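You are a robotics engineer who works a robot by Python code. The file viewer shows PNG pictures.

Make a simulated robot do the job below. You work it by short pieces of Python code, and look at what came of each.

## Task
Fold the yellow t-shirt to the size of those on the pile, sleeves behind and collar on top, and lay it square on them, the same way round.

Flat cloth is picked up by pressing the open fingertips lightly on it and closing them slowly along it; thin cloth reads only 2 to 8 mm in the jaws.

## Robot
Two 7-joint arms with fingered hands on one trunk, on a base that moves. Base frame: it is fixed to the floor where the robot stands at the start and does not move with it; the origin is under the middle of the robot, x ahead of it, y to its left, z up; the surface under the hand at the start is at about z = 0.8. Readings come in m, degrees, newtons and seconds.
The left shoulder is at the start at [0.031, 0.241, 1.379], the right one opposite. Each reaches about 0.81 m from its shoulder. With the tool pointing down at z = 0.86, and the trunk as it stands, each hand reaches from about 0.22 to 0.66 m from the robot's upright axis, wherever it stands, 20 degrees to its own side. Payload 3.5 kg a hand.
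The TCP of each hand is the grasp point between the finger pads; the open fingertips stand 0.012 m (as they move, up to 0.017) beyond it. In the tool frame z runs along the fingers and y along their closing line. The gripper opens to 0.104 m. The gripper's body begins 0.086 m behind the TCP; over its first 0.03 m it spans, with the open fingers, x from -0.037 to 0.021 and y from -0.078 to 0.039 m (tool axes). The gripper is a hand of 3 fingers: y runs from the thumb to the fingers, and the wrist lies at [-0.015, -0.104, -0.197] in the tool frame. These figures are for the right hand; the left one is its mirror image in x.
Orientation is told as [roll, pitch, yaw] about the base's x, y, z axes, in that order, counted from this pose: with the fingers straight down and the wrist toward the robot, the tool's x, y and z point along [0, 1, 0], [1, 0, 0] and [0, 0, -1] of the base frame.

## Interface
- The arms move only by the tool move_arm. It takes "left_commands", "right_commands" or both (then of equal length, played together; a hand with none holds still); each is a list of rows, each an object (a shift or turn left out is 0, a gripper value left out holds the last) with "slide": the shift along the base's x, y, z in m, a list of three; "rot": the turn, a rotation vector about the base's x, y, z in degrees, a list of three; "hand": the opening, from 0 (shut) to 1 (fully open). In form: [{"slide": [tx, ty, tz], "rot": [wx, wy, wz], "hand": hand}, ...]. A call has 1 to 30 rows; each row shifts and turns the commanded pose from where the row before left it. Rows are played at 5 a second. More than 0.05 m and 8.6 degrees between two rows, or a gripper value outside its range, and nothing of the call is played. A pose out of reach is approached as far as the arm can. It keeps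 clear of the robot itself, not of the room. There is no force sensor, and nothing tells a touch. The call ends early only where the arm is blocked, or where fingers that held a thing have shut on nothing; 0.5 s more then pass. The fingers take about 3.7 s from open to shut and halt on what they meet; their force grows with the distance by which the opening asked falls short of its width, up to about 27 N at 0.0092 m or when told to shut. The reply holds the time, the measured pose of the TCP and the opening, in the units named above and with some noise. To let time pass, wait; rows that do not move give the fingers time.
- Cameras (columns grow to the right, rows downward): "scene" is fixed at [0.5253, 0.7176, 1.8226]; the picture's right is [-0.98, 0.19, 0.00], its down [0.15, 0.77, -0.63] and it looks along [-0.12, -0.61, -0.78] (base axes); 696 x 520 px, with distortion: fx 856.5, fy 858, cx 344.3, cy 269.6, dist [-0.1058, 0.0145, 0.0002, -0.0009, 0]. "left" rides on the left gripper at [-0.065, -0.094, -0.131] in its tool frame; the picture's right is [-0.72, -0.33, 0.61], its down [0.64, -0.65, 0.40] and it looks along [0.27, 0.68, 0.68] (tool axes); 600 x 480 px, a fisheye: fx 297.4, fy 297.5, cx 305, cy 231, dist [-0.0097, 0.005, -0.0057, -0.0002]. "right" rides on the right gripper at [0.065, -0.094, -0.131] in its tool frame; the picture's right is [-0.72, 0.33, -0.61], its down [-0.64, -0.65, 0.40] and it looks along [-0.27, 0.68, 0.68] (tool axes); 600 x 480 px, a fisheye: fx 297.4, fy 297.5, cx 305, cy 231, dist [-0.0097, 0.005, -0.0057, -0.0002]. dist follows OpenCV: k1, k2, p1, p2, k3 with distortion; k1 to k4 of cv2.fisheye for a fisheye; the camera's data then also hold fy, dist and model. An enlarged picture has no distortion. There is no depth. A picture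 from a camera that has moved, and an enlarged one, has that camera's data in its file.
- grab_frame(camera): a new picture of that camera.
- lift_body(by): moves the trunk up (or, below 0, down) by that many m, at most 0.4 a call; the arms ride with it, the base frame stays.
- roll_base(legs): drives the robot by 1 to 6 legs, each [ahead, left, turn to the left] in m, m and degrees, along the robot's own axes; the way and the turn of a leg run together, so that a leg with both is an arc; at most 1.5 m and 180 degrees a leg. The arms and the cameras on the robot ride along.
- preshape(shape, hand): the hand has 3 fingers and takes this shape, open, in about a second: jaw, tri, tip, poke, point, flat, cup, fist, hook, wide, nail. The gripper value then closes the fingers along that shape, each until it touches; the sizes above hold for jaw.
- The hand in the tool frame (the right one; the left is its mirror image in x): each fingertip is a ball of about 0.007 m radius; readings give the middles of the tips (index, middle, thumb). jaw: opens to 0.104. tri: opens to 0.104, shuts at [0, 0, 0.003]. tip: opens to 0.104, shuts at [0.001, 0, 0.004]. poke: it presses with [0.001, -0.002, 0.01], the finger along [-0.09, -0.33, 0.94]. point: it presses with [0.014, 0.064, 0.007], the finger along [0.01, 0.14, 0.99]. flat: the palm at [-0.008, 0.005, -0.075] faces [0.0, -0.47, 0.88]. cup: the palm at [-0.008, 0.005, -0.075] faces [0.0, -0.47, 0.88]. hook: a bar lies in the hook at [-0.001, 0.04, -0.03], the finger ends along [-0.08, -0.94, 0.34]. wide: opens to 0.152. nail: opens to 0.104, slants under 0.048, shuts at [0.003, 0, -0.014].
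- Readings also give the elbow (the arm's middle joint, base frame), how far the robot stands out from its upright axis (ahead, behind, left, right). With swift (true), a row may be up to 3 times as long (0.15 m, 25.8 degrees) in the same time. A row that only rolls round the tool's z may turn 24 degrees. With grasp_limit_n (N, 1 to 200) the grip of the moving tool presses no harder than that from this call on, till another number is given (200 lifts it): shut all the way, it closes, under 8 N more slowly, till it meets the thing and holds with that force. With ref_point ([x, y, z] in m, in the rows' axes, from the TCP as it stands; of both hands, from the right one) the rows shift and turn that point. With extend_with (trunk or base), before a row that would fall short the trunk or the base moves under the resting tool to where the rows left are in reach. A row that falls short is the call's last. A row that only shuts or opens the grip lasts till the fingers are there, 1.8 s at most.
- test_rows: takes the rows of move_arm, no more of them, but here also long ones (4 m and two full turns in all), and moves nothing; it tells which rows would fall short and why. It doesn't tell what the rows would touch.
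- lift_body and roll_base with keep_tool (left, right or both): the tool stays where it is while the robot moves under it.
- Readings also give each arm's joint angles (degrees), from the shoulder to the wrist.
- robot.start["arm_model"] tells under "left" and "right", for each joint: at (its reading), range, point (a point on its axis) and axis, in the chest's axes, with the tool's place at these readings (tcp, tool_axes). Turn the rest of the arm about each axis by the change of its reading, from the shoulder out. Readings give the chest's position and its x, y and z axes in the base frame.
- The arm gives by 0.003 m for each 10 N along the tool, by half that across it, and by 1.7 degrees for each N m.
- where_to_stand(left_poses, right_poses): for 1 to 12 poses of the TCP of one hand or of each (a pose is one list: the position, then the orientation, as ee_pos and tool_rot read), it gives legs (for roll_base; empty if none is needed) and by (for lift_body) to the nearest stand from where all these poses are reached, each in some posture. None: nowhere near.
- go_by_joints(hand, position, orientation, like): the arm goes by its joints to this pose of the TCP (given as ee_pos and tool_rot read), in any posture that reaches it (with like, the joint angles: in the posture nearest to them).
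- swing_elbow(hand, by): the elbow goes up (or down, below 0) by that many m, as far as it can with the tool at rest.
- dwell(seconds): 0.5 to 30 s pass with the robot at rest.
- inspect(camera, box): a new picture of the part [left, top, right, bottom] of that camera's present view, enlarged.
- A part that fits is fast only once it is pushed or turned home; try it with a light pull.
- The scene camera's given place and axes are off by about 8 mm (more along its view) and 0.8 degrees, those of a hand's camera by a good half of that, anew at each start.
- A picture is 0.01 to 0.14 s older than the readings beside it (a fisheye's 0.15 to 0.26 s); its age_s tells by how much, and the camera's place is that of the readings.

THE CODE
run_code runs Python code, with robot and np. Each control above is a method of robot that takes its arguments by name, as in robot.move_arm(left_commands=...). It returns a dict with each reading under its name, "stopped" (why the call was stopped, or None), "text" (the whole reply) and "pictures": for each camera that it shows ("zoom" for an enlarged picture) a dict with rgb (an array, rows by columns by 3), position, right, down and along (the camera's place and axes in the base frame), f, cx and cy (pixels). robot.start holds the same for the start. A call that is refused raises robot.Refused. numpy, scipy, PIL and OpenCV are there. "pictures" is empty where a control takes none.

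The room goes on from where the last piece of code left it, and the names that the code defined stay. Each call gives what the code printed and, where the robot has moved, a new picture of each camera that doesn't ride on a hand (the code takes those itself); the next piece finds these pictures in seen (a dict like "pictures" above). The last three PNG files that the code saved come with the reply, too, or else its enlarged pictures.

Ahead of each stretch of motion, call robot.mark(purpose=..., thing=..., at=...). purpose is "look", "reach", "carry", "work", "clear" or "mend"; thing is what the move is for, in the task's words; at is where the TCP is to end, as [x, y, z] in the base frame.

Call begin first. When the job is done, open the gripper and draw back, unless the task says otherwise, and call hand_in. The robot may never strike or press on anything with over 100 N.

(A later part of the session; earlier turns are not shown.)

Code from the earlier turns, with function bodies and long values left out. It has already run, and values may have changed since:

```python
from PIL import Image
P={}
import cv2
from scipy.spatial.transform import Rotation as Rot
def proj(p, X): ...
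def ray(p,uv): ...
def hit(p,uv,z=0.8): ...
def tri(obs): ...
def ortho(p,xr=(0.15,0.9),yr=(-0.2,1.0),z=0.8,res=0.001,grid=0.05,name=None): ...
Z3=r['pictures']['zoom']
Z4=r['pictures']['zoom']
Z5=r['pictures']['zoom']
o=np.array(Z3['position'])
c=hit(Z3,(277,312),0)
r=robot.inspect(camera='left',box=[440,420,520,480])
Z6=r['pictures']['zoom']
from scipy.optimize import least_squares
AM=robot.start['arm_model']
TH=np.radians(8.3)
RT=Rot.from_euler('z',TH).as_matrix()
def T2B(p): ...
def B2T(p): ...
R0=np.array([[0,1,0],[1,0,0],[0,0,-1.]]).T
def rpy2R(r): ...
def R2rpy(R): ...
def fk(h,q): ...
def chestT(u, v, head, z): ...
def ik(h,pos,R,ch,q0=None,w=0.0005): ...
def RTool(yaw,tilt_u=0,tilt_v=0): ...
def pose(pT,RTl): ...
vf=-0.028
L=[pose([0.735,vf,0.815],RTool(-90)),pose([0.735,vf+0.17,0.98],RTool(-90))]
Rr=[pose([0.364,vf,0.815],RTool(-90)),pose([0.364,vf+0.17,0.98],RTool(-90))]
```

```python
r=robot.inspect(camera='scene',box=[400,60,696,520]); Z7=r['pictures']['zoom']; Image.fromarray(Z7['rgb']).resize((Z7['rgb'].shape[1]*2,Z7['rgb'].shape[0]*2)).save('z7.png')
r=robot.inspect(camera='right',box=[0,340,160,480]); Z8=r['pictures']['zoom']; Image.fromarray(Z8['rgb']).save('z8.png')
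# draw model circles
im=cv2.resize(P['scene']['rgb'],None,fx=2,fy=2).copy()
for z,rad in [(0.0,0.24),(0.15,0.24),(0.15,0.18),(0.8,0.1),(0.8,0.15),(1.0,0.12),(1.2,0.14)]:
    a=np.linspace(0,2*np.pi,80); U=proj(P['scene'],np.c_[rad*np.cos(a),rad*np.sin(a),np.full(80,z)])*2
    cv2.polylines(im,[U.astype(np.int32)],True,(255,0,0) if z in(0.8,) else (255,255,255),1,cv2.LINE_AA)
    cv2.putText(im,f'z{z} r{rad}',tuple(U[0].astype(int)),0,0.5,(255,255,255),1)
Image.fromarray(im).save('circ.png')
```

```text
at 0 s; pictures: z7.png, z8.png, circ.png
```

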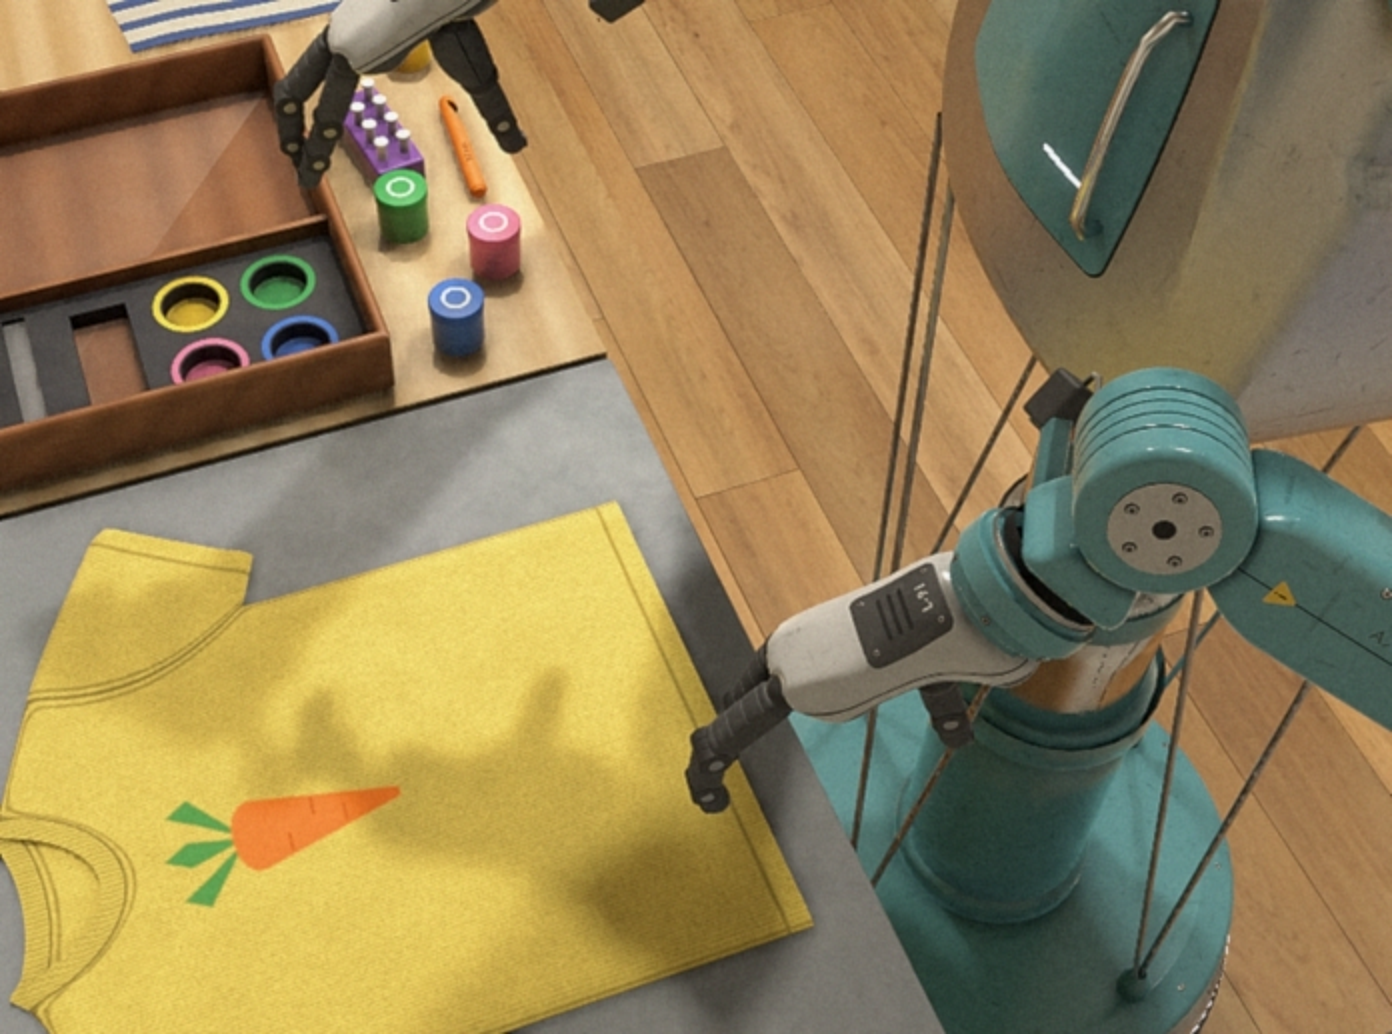

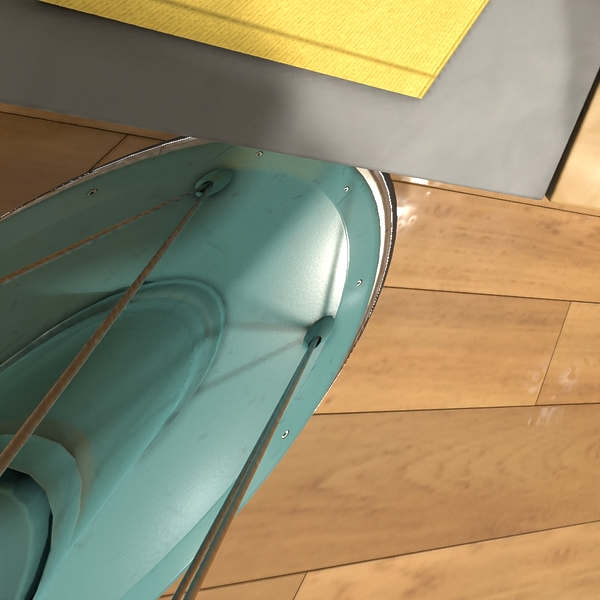

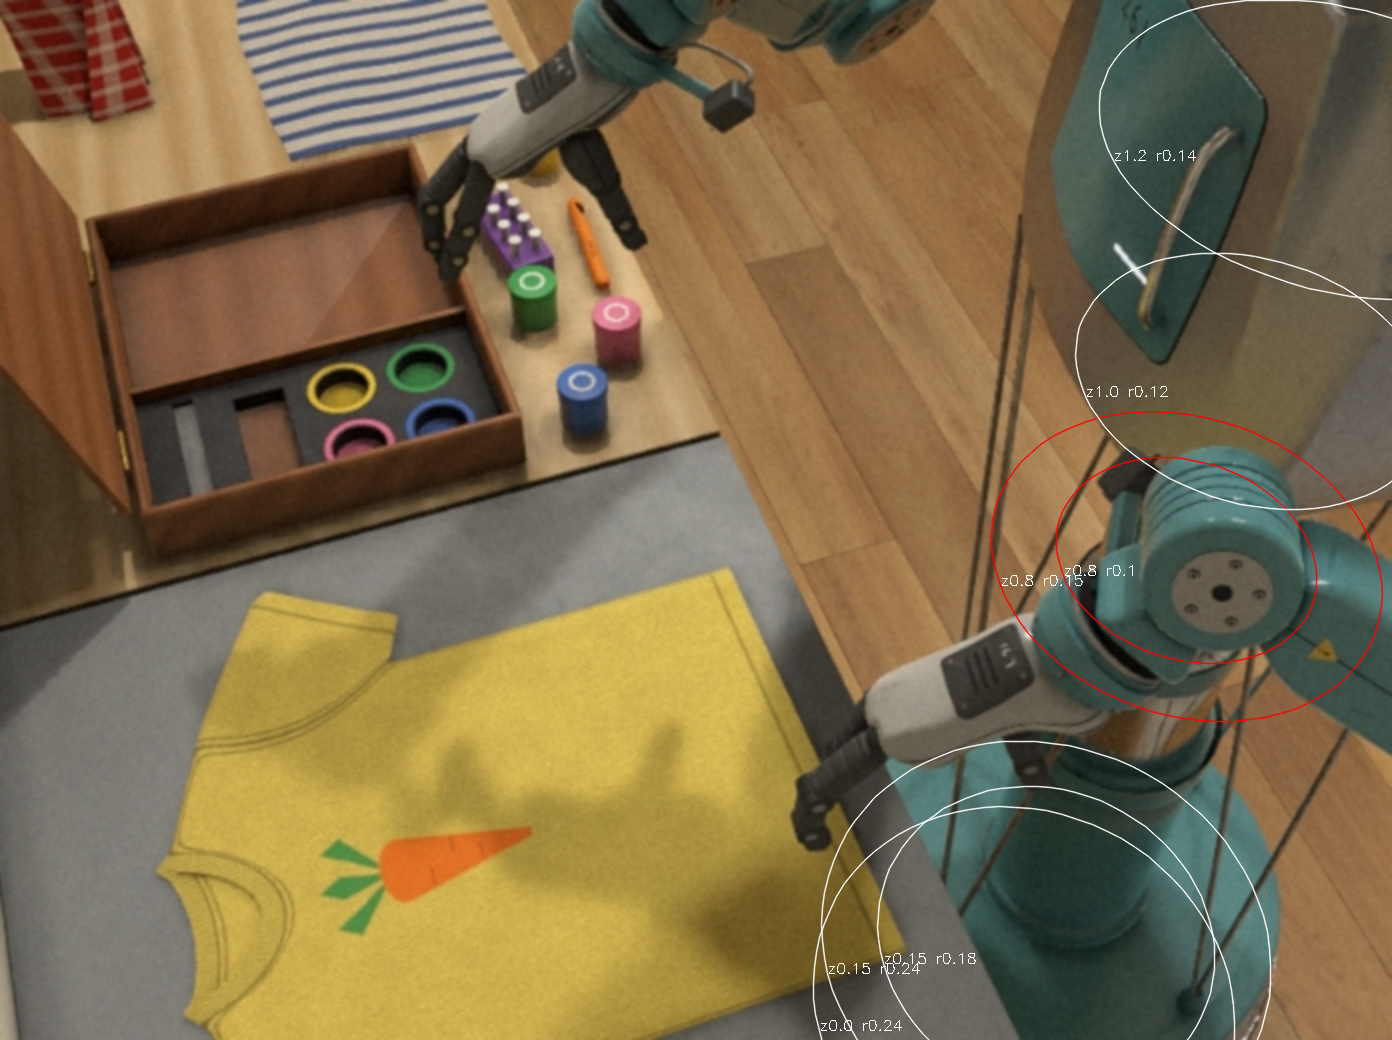

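```python
import time,itertools
def keys(side,far,yawL=-90,yawR=90,tv_far=0,tilt=25):
    s=1 if side=='R' else -1   # inward direction
    vf=0.072-s*0.1
    out={}
    for h,yaw in (('left',yawL),('right',yawR)):
        u=0.735 if h==far else 0.364
        tv=tv_far if h==far else 0
        out[h]=[([u,vf,0.815],RTool(yaw,0,tv)),([u,vf+s*0.17,0.98],RTool(yaw,0,tv)),([u,vf,0.82],RTool(yaw,s*tilt,tv))]
    return out
def evalstand(K,st,verbose=False):
    ch=chestT(*st); worst=1e9; err=0
    for h in K:
        q=None; rg=np.array(AM[h]['range'])
        for p,R in K[h]:
            q,e,a,pts=ik(h,p,R,ch,q)
            mg=np.minimum(q-rg[:,0],rg[:,1]-q); mg[3]=min(q[3]-15,146-q[3]+5)
            worst=min(worst,mg.min()); err=max(err,e+a*0.003)
            if verbose: print(h,np.round(p,3),q.round(0),round(e,4),round(a,1),'elbow',pts[3].round(2),'wrist',pts[5].round(2))
    return worst,err
t=time.time()
for side,far,sts in (('R','right',[(0.1,v,hd,z) for v in (-0.05,0.05,0.12) for hd in (20,35) for z in (1.25,1.33)]),
                     ('R','left',[(0.1,v,hd,z) for v in (-0.05,0.05,0.12) for hd in (-20,-35) for z in (1.25,1.33)])):
    for st in sts:
        print(side,far,st,np.round(evalstand(keys(side,far),st),3))
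print(time.time()-t)
```

```text
R right (0.1, -0.05, 20, 1.25) [-3.644  0.035]
R right (0.1, -0.05, 20, 1.33) [-3.647  0.07 ]
R right (0.1, -0.05, 35, 1.25) [10.308  0.   ]
R right (0.1, -0.05, 35, 1.33) [-3.64   0.029]
R right (0.1, 0.05, 20, 1.25) [-3.637  0.028]
R right (0.1, 0.05, 20, 1.33) [-3.646  0.067]
R right (0.1, 0.05, 35, 1.25) [0.    0.027]
R right (0.1, 0.05, 35, 1.33) [-3.637  0.033]
R right (0.1, 0.12, 20, 1.25) [-3.641  0.035]
R right (0.1, 0.12, 20, 1.33) [-3.645  0.073]
R right (0.1, 0.12, 35, 1.25) [-3.57   0.078]
R right (0.1, 0.12, 35, 1.33) [-3.639  0.081]
R left (0.1, -0.05, -20, 1.25) [-3.646  0.019]
R left (0.1, -0.05, -20, 1.33) [-13.     0.05]
R left (0.1, -0.05, -35, 1.25) [0.    0.058]
R left (0.1, -0.05, -35, 1.33) [-0.014  0.048]
R left (0.1, 0.05, -20, 1.25) [-3.652  0.053]
R left (0.1, 0.05, -20, 1.33) [-13.      0.084]
R left (0.1, 0.05, -35, 1.25) [1.857 0.   ]
R left (0.1, 0.05, -35, 1.33) [-13.      0.062]
R left (0.1, 0.12, -20, 1.25) [-13.      0.085]
R left (0.1, 0.12, -20, 1.33) [-13.      0.116]
R left (0.1, 0.12, -35, 1.25) [-13.      0.076]
R left (0.1, 0.12, -35, 1.33) [-13.      0.061]
7.405443906784058
at 0 s; pictures: none, as the robot has not moved
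```

```python
print(evalstand(keys('R','right'),(0.1,-0.05,35,1.25),True))
print(evalstand(keys('R','right',tv_far=-15),(0.1,-0.02,25,1.25),True))
print(evalstand(keys('R','right',tv_far=-15,yawL=-75,yawR=80),(0.1,0.0,25,1.25),True))
print('left fold, same roles')
print(evalstand(keys('L','right',tv_far=-15),(0.1,0.1,25,1.25),True))
print(evalstand(keys('L','right',tv_far=-15,tilt=15),(0.1,0.05,30,1.25),True))
```

```text
left [ 0.364 -0.028  0.815] [ 46.   1. -85.  85.  72. -63. -49.] 0.0 0.0 elbow [0.18 0.27 1.04] wrist [0.38 0.08 1.01]
left [0.364 0.142 0.98 ] [ 72.  25. -79. 103. 102. -72. -53.] 0.0 0.0 elbow [0.15 0.41 1.16] wrist [0.38 0.25 1.18]
left [ 0.364 -0.028  0.82 ] [ 52. -13. -94.  81.  57. -79. -30.] 0.0 0.0 elbow [0.22 0.21 1.06] wrist [ 0.38 -0.02  1.04]
right [ 0.735 -0.028  0.815] [ 41.  34. -25.  50.  76. -67. -69.] 0.0 0.0 elbow [ 0.5  -0.25  1.07] wrist [ 0.75 -0.13  1.01]
right [0.735 0.142 0.98 ] [ 70.  23. -48.  44.  79. -70. -46.] 0.0 0.0 elbow [ 0.54 -0.15  1.16] wrist [0.75 0.04 1.18]
right [ 0.735 -0.028  0.82 ] [ 37.  34. -17.  37. 105. -68. -98.] 0.0 0.0 elbow [ 0.5  -0.26  1.06] wrist [ 0.75 -0.21  0.95]
(np.float64(10.308046408503023), np.float64(5.089923660221493e-06))
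left [ 0.364 -0.028  0.815] [ 41.   6. -81.  92.  63. -63. -39.] 0.0 0.0 elbow [0.21 0.3  1.02] wrist [0.38 0.08 1.01]
left [0.364 0.142 0.98 ] [ 68.  34. -77. 115.  96. -69. -41.] 0.0 0.0 elbow [0.19 0.45 1.15] wrist [0.38 0.25 1.18]
left [ 0.364 -0.028  0.82 ] [ 53.  -9. -94.  85.  56. -78. -20.] 0.0 0.0 elbow [0.27 0.24 1.06] wrist [ 0.38 -0.02  1.04]
right [ 0.735 -0.028  0.815] [ 43.  33. -41.  59.  76. -52. -70.] 0.0 0.0 elbow [ 0.47 -0.28  1.07] wrist [ 0.7  -0.13  1.01]
right [0.735 0.142 0.98 ] [ 71.  19. -60.  55.  73. -58. -44.] 0.0 0.0 elbow [ 0.52 -0.17  1.16] wrist [0.7  0.04 1.17]
right [ 0.735 -0.028  0.82 ] [  36.   31.  -28.   47.  110.  -52. -104.] 0.0 0.0 elbow [ 0.45 -0.28  1.05] wrist [ 0.7  -0.2   0.95]
(np.float64(13.818672845258572), np.float64(1.1999667785200975e-05))
left [ 0.364 -0.028  0.815] [ 27.   2. -69.  96.  41. -69. -28.] 0.0 0.0 elbow [0.16 0.28 0.98] wrist [0.35 0.08 1.01]
left [0.364 0.142 0.98 ] [ 55.  31. -65. 122.  78. -74. -20.] 0.0 0.0 elbow [0.17 0.45 1.1 ] wrist [0.35 0.25 1.18]
left [ 0.364 -0.028  0.82 ] [ 48. -10. -94.  88.  42. -80.  -3.] 0.0 0.0 elbow [0.25 0.25 1.05] wrist [ 0.35 -0.02  1.04]
right [ 0.735 -0.028  0.815] [ 35.  33. -30.  66.  66. -51. -60.] 0.0 0.0 elbow [ 0.44 -0.27  1.04] wrist [ 0.68 -0.13  1.  ]
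right [0.735 0.142 0.98 ] [ 64.  23. -52.  66.  60. -60. -29.] 0.0 0.0 elbow [ 0.51 -0.18  1.13] wrist [0.68 0.04 1.17]
right [ 0.735 -0.028  0.82 ] [ 30.  34. -26.  54. 111. -46. -96.] 0.0 0.0 elbow [ 0.43 -0.29  1.04] wrist [ 0.68 -0.2   0.95]
(np.float64(12.605854595035805), np.float64(1.5094525536009441e-05))
left fold, same roles
left [0.364 0.172 0.815] [ 45.  18. -80.  97.  71. -62. -46.] 0.0 0.0 elbow [0.19 0.48 1.04] wrist [0.38 0.28 1.01]
left [0.364 0.002 0.98 ] [ 72. -10. -88.  98.  77. -61. -10.] 0.0 0.0 elbow [0.31 0.38 1.15] wrist [0.38 0.11 1.18]
left [0.364 0.172 0.82 ] [ 34.  22. -67.  87. 100. -58. -80.] 0.0 0.0 elbow [0.14 0.48 1.01] wrist [0.38 0.35 0.95]
right [0.735 0.172 0.815] [ 51.  22. -49.  48.  74. -48. -66.] 0.0 0.0 elbow [ 0.48 -0.09  1.08] wrist [0.7  0.07 1.01]
right [0.735 0.002 0.98 ] [ 44.  51. -29.  83.  81. -72. -59.] 0.0 0.0 elbow [ 0.46 -0.25  1.12] wrist [ 0.7  -0.1   1.17]
right [0.735 0.172 0.82 ] [ 65.   8. -64.  28.  60. -59. -55.] 0.0 0.0 elbow [ 0.49 -0.    1.12] wrist [0.7  0.16 1.04]
(np.float64(13.346854296211216), np.float64(9.37089987654334e-06))
left [0.364 0.172 0.815] [ 47.  19. -79.  93.  78. -64. -57.] 0.0 0.0 elbow [0.16 0.44 1.05] wrist [0.38 0.28 1.01]
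left [0.364 0.002 0.98 ] [ 72.  -5. -88. 101.  82. -62. -18.] 0.0 0.0 elbow [0.28 0.37 1.15] wrist [0.38 0.11 1.18]
left [0.364 0.172 0.82 ] [ 41.  21. -71.  87.  94. -64. -75.] 0.0 0.0 elbow [0.13 0.44 1.03] wrist [0.38 0.32 0.98]
right [0.735 0.172 0.815] [ 51.  23. -49.  49.  70. -46. -60.] 0.0 0.0 elbow [ 0.49 -0.11  1.08] wrist [0.7  0.07 1.01]
right [0.735 0.002 0.98 ] [ 41.  54. -29.  88.  79. -68. -51.] 0.0 0.0 elbow [ 0.49 -0.28  1.12] wrist [ 0.7  -0.1   1.17]
right [0.735 0.172 0.82 ] [ 60.  17. -62.  40.  64. -53. -50.] 0.0 0.0 elbow [ 0.5  -0.07  1.11] wrist [0.7  0.12 1.03]
(np.float64(17.805790775434343), np.float64(8.365509713401573e-06))
at 0 s; pictures: none, as the robot has not moved
```

```python
for st in [(0.1,v,hd,z) for v in (0.0,0.03,0.06) for hd in (24,30) for z in (1.24,1.28)]:
    print(st,np.round(evalstand(keys('R','right',tv_far=-15,tilt=18),st),3),np.round(evalstand(keys('L','right',tv_far=-15,tilt=18),st),3))
for k,d in {'box near-left top':{'scene':(521,415),'right':(452,718)},'box far-left top':{'scene':(137,513),'right':(583,422)}}.items():
    X,e=tri([(P[c],(np.array(uv)-0.5)/2) for c,uv in d.items()]); print(k,B2T(X).round(3),e)
w=ray(P['right'],(822/2,186/2)); o=B2T(P['right']['position']); w=B2T(w); print('lid top',(o+w*(-0.27-o[1])/w[1]).round(3))
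```

```text
(0.1, 0.0, 24, 1.24) [16.069  0.   ] [-13.      0.083]
(0.1, 0.0, 24, 1.28) [15.705  0.   ] [-13.      0.078]
(0.1, 0.0, 30, 1.24) [10.883  0.   ] [-3.63   0.008]
(0.1, 0.0, 30, 1.28) [10.528  0.   ] [-13.      0.098]
(0.1, 0.03, 24, 1.24) [10.719  0.   ] [-3.641  0.016]
(0.1, 0.03, 24, 1.28) [10.345  0.   ] [-13.      0.082]
(0.1, 0.03, 30, 1.24) [5.666 0.   ] [14.846  0.   ]
(0.1, 0.03, 30, 1.28) [5.283 0.   ] [-3.625  0.008]
(0.1, 0.06, 24, 1.24) [5.193 0.   ] [-3.469e+00  1.000e-03]
(0.1, 0.06, 24, 1.28) [4.729 0.   ] [-13.      0.085]
(0.1, 0.06, 30, 1.24) [0.229 0.   ] [15.932  0.   ]
(0.1, 0.06, 30, 1.28) [0.    0.001] [13.784  0.   ]
box near-left top [ 0.448 -0.224  0.879] [0.012012178057614705, 0.012012178057614793]
box far-left top [ 0.746 -0.251  0.853] [0.005649002527876546, 0.005649002527876669]
lid top [ 0.903 -0.27   1.127]
at 0 s; pictures: none, as the robot has not moved
```

```python
def state(r):
    global S; S=r
    for h in ('left','right'):
        print(h,'T',B2T(r[h+'_ee_pos']).round(4),'rot',r[h+'_tool_rot'],'w',r[h+'_gripper_width'],'q',r[h+'_joint angles'],'elbowT',B2T(r[h+'_elbow']).round(2))
    b=r['robot x, y, heading']; print('base T',B2T([b[0],b[1],0])[:2].round(3),round(b[2]-np.degrees(TH),1),'chest',r['chest position'],'t',r['time'],'stopped',r['stopped'])
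def arc_leg(b,tgtT,headT):
    D=T2B([tgtT[0],tgtT[1],0])[:2]-np.array(b[:2]); phi=np.radians(headT+np.degrees(TH)-b[2])
    a=-(np.radians(b[2])+phi/2); k=1 if abs(phi)<1e-6 else (phi/2)/np.sin(phi/2)
    d=np.array([[np.cos(a),-np.sin(a)],[np.sin(a),np.cos(a)]])@D*k
    return [float(d[0]),float(d[1]),float(np.degrees(phi))]
def snap(c):
    return robot.grab_frame(camera=c)['pictures'][c]
def save2(p,name,k=2):
    Image.fromarray(p['rgb']).resize((p['rgb'].shape[1]*k,p['rgb'].shape[0]*k),Image.LANCZOS).save(name)
leg=arc_leg(robot.start['robot x, y, heading'],(0.1,0.035),29); print(leg)
robot.mark(purpose='reach',thing='yellow t-shirt',at=list(map(float,T2B([0.735,-0.028,0.82]))))
r=robot.roll_base(legs=[leg],keep_tool='left'); print(r['text']); state(r)
P1={c:snap(c) for c in ('left','right')}
save2(P1['left'],'l1.png'); save2(P1['right'],'r1.png')
```

```text
[0.10794719038572874, 0.015434671036479768, 37.199999999999996]
time: 5.7
left_ee_pos: [0.3255, 0.3112, 1.0644]
left_tool_rot: [0.2, 0.2, 0.0]
left_gripper_width: 0.1037
left_shape: jaw
left_fingertips: [[-0.0069, 0.0581, 0.0033], [0.0103, 0.0592, 0.0042], [0.0009, -0.0593, 0.0019]]
left_joint angles: [18.4, 23.0, -39.1, 134.1, 22.7, -92.5, 17.8]
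left_elbow: [-0.003, 0.401, 1.112]
right_ee_pos: [0.5229, 0.2505, 1.0989]
right_tool_rot: [0.0, 0.0, 37.0]
right_gripper_width: 0.1037
right_shape: jaw
right_fingertips: [[0.0057, 0.0575, 0.0026], [-0.0109, 0.0589, 0.0033], [0.0004, -0.0589, 0.0021]]
right_joint angles: [34.1, 12.2, -37.6, 114.6, 6.9, -103.3, 40.4]
right_elbow: [0.436, -0.055, 1.139]
trunk travel left (down, up): [-0.473, 0.281]
robot x, y, heading: [0.0989, 0.0485, 37.3]
stands out: [0.54, 0.24, 0.41, 0.35]
chest position: [0.1049, 0.0542, 1.3793]
chest axes: [[0.7983, 0.6015, -0.0309], [-0.6018, 0.7986, 0.0002], [0.0248, 0.0184, 0.9995]]
left T [0.367  0.261  1.0644] rot [0.2, 0.2, 0.0] w 0.1037 q [18.4, 23.0, -39.1, 134.1, 22.7, -92.5, 17.8] elbowT [0.05 0.4  1.11]
right T [0.5536 0.1724 1.0989] rot [0.0, 0.0, 37.0] w 0.1037 q [34.1, 12.2, -37.6, 114.6, 6.9, -103.3, 40.4] elbowT [ 0.42 -0.12  1.14]
base T [0.105 0.034] 29.0 chest [0.1049, 0.0542, 1.3793] t 5.7 stopped None
at 6 s; pictures: scene, l1.png, r1.png
```

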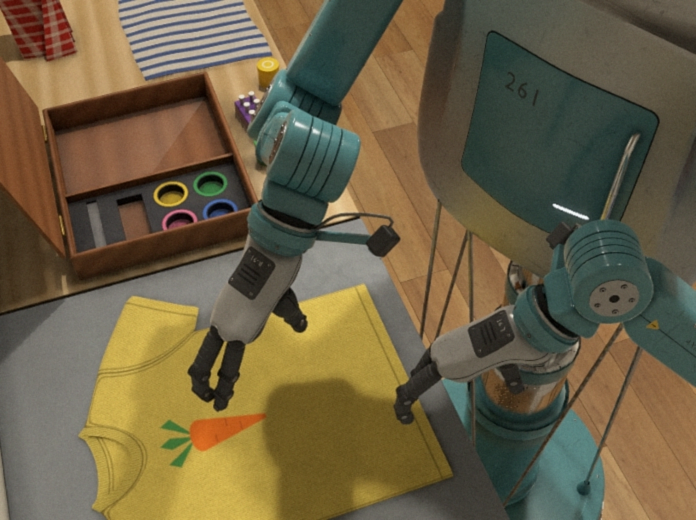

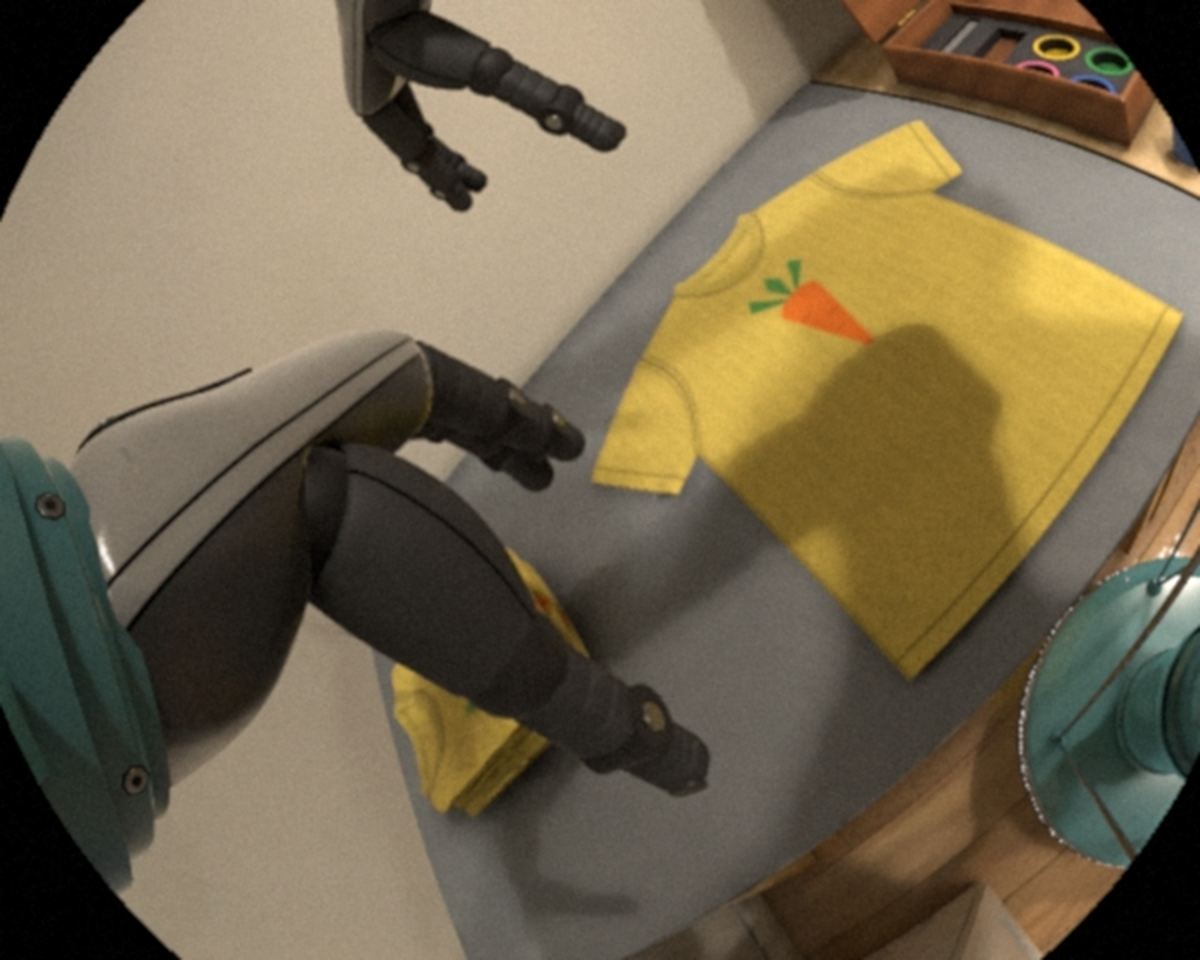

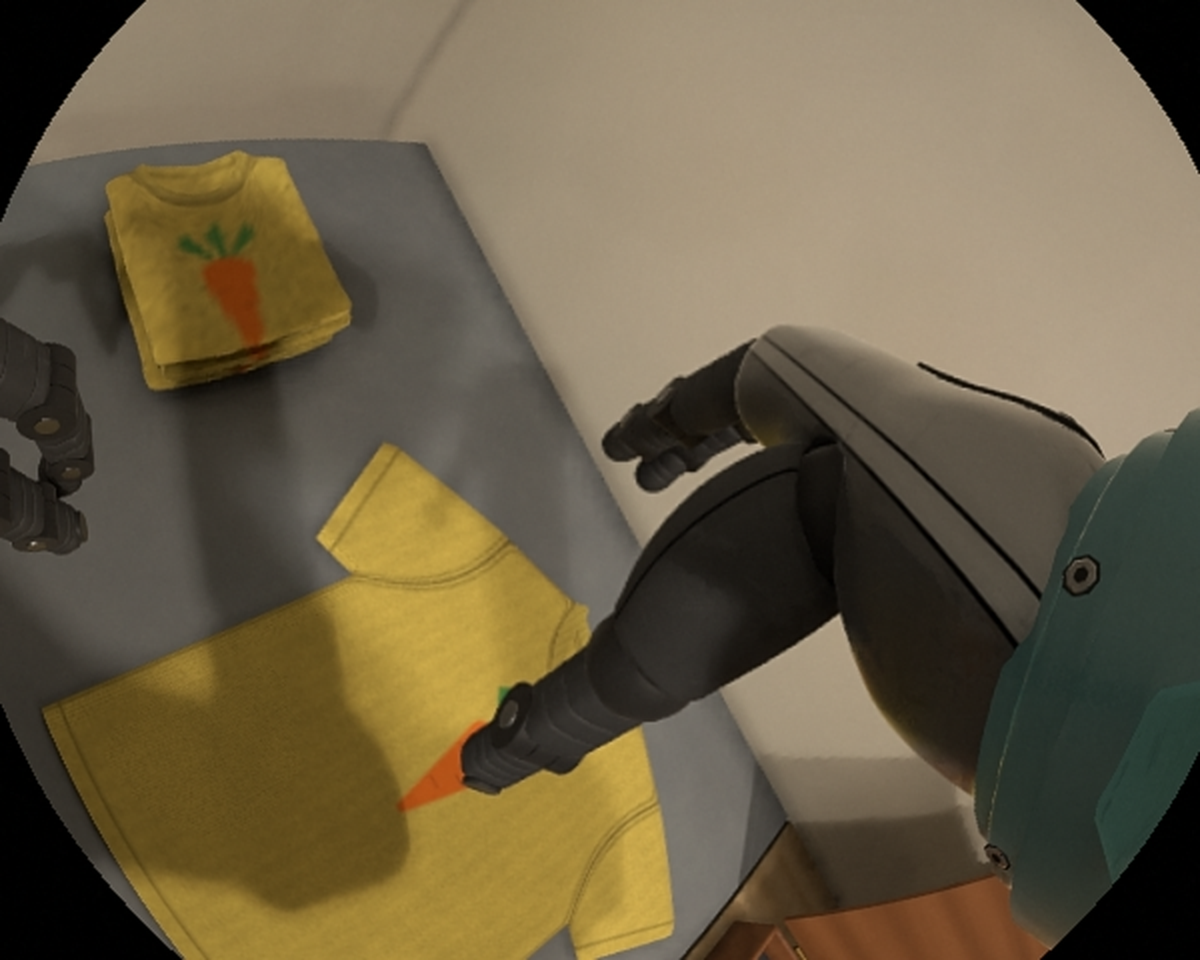

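```python
def zoom(c,box): return robot.inspect(camera=c,box=box)['pictures']['zoom']
ZR1=zoom('right',[45,65,190,205]); save2(ZR1,'zr1.png')
ZL1=zoom('left',[170,250,330,420])
ZR1s=zoom('right',[10,200,330,480])
r=robot.lift_body(by=-0.135); state(r); print(r['chest axes'])
P2={c:snap(c) for c in ('left','right')}
save2(P2['left'],'l2.png'); save2(P2['right'],'r2.png')
```

```text
left T [0.3664 0.2609 0.9305] rot [0.2, 0.1, 0.0] w 0.1037 q [19.7, 23.9, -40.5, 138.8, 20.4, -94.2, 19.8] elbowT [0.06 0.41 0.97]
right T [0.553  0.1722 0.965 ] rot [0.0, -0.1, 37.0] w 0.1037 q [29.2, 3.6, -30.1, 120.2, -3.9, -106.7, 29.0] elbowT [ 0.39 -0.09  0.98]
base T [0.105 0.034] 29.0 chest [0.1239, 0.0687, 1.2447] t 8.0 stopped None
[[0.7948, 0.5989, -0.0982], [-0.6018, 0.7986, 0.0], [0.0785, 0.0591, 0.9952]]
at 8 s; pictures: scene, zr1.png, l2.png, r2.png
```

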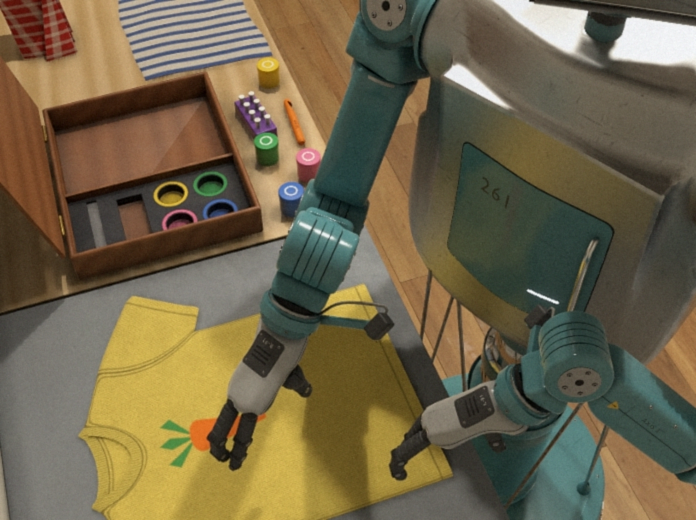

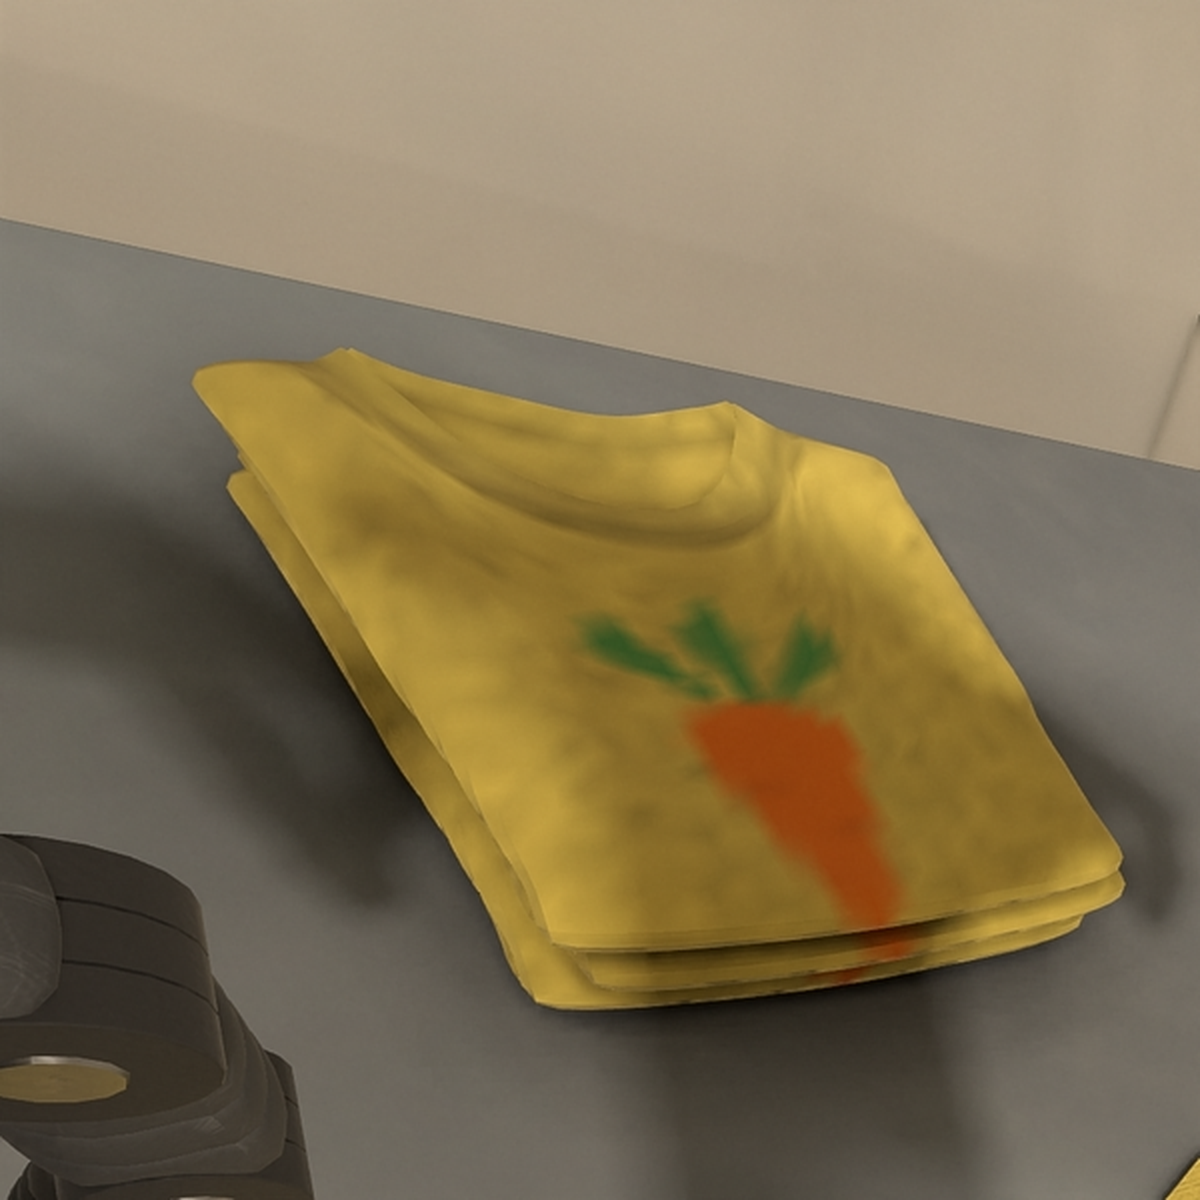

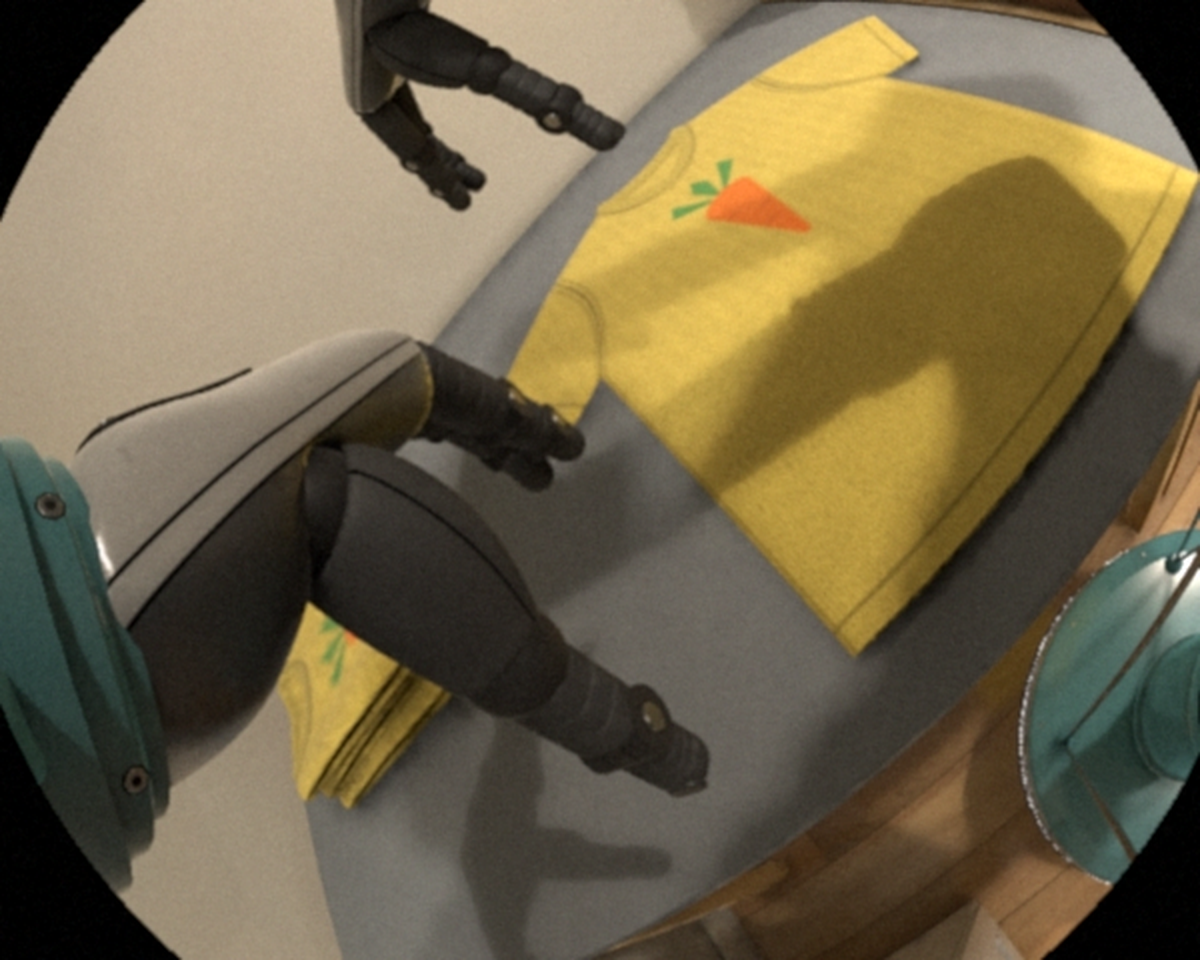

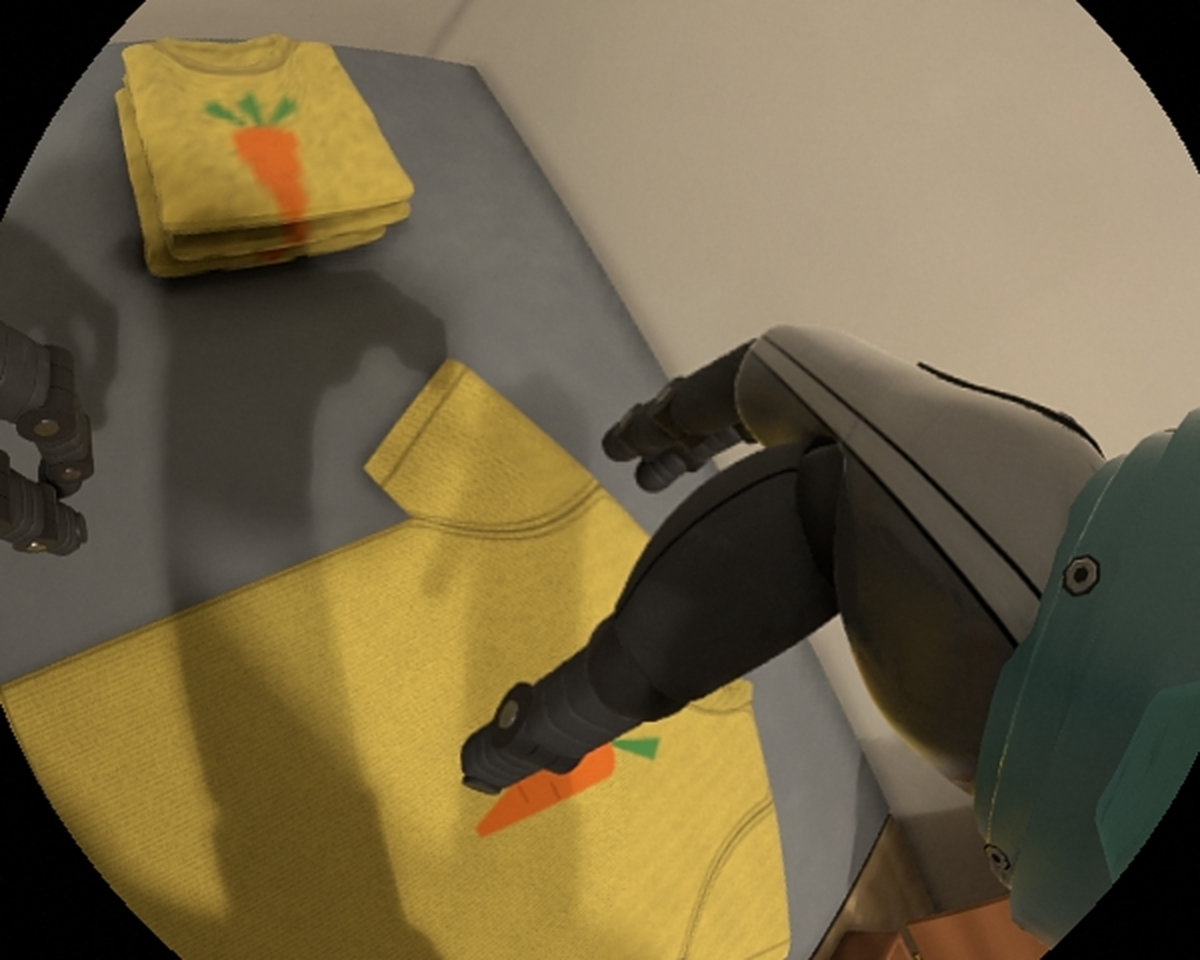

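```python
ZR2=zoom('right',[50,5,215,150]); save2(ZR2,'zr2.png')
ZL2=zoom('left',[125,290,240,415]); save2(ZL2,'zl2.png')
save2(ZL1,'zl1.png')
```

```text
at 8 s; pictures: zr2.png, zl2.png, zl1.png
```

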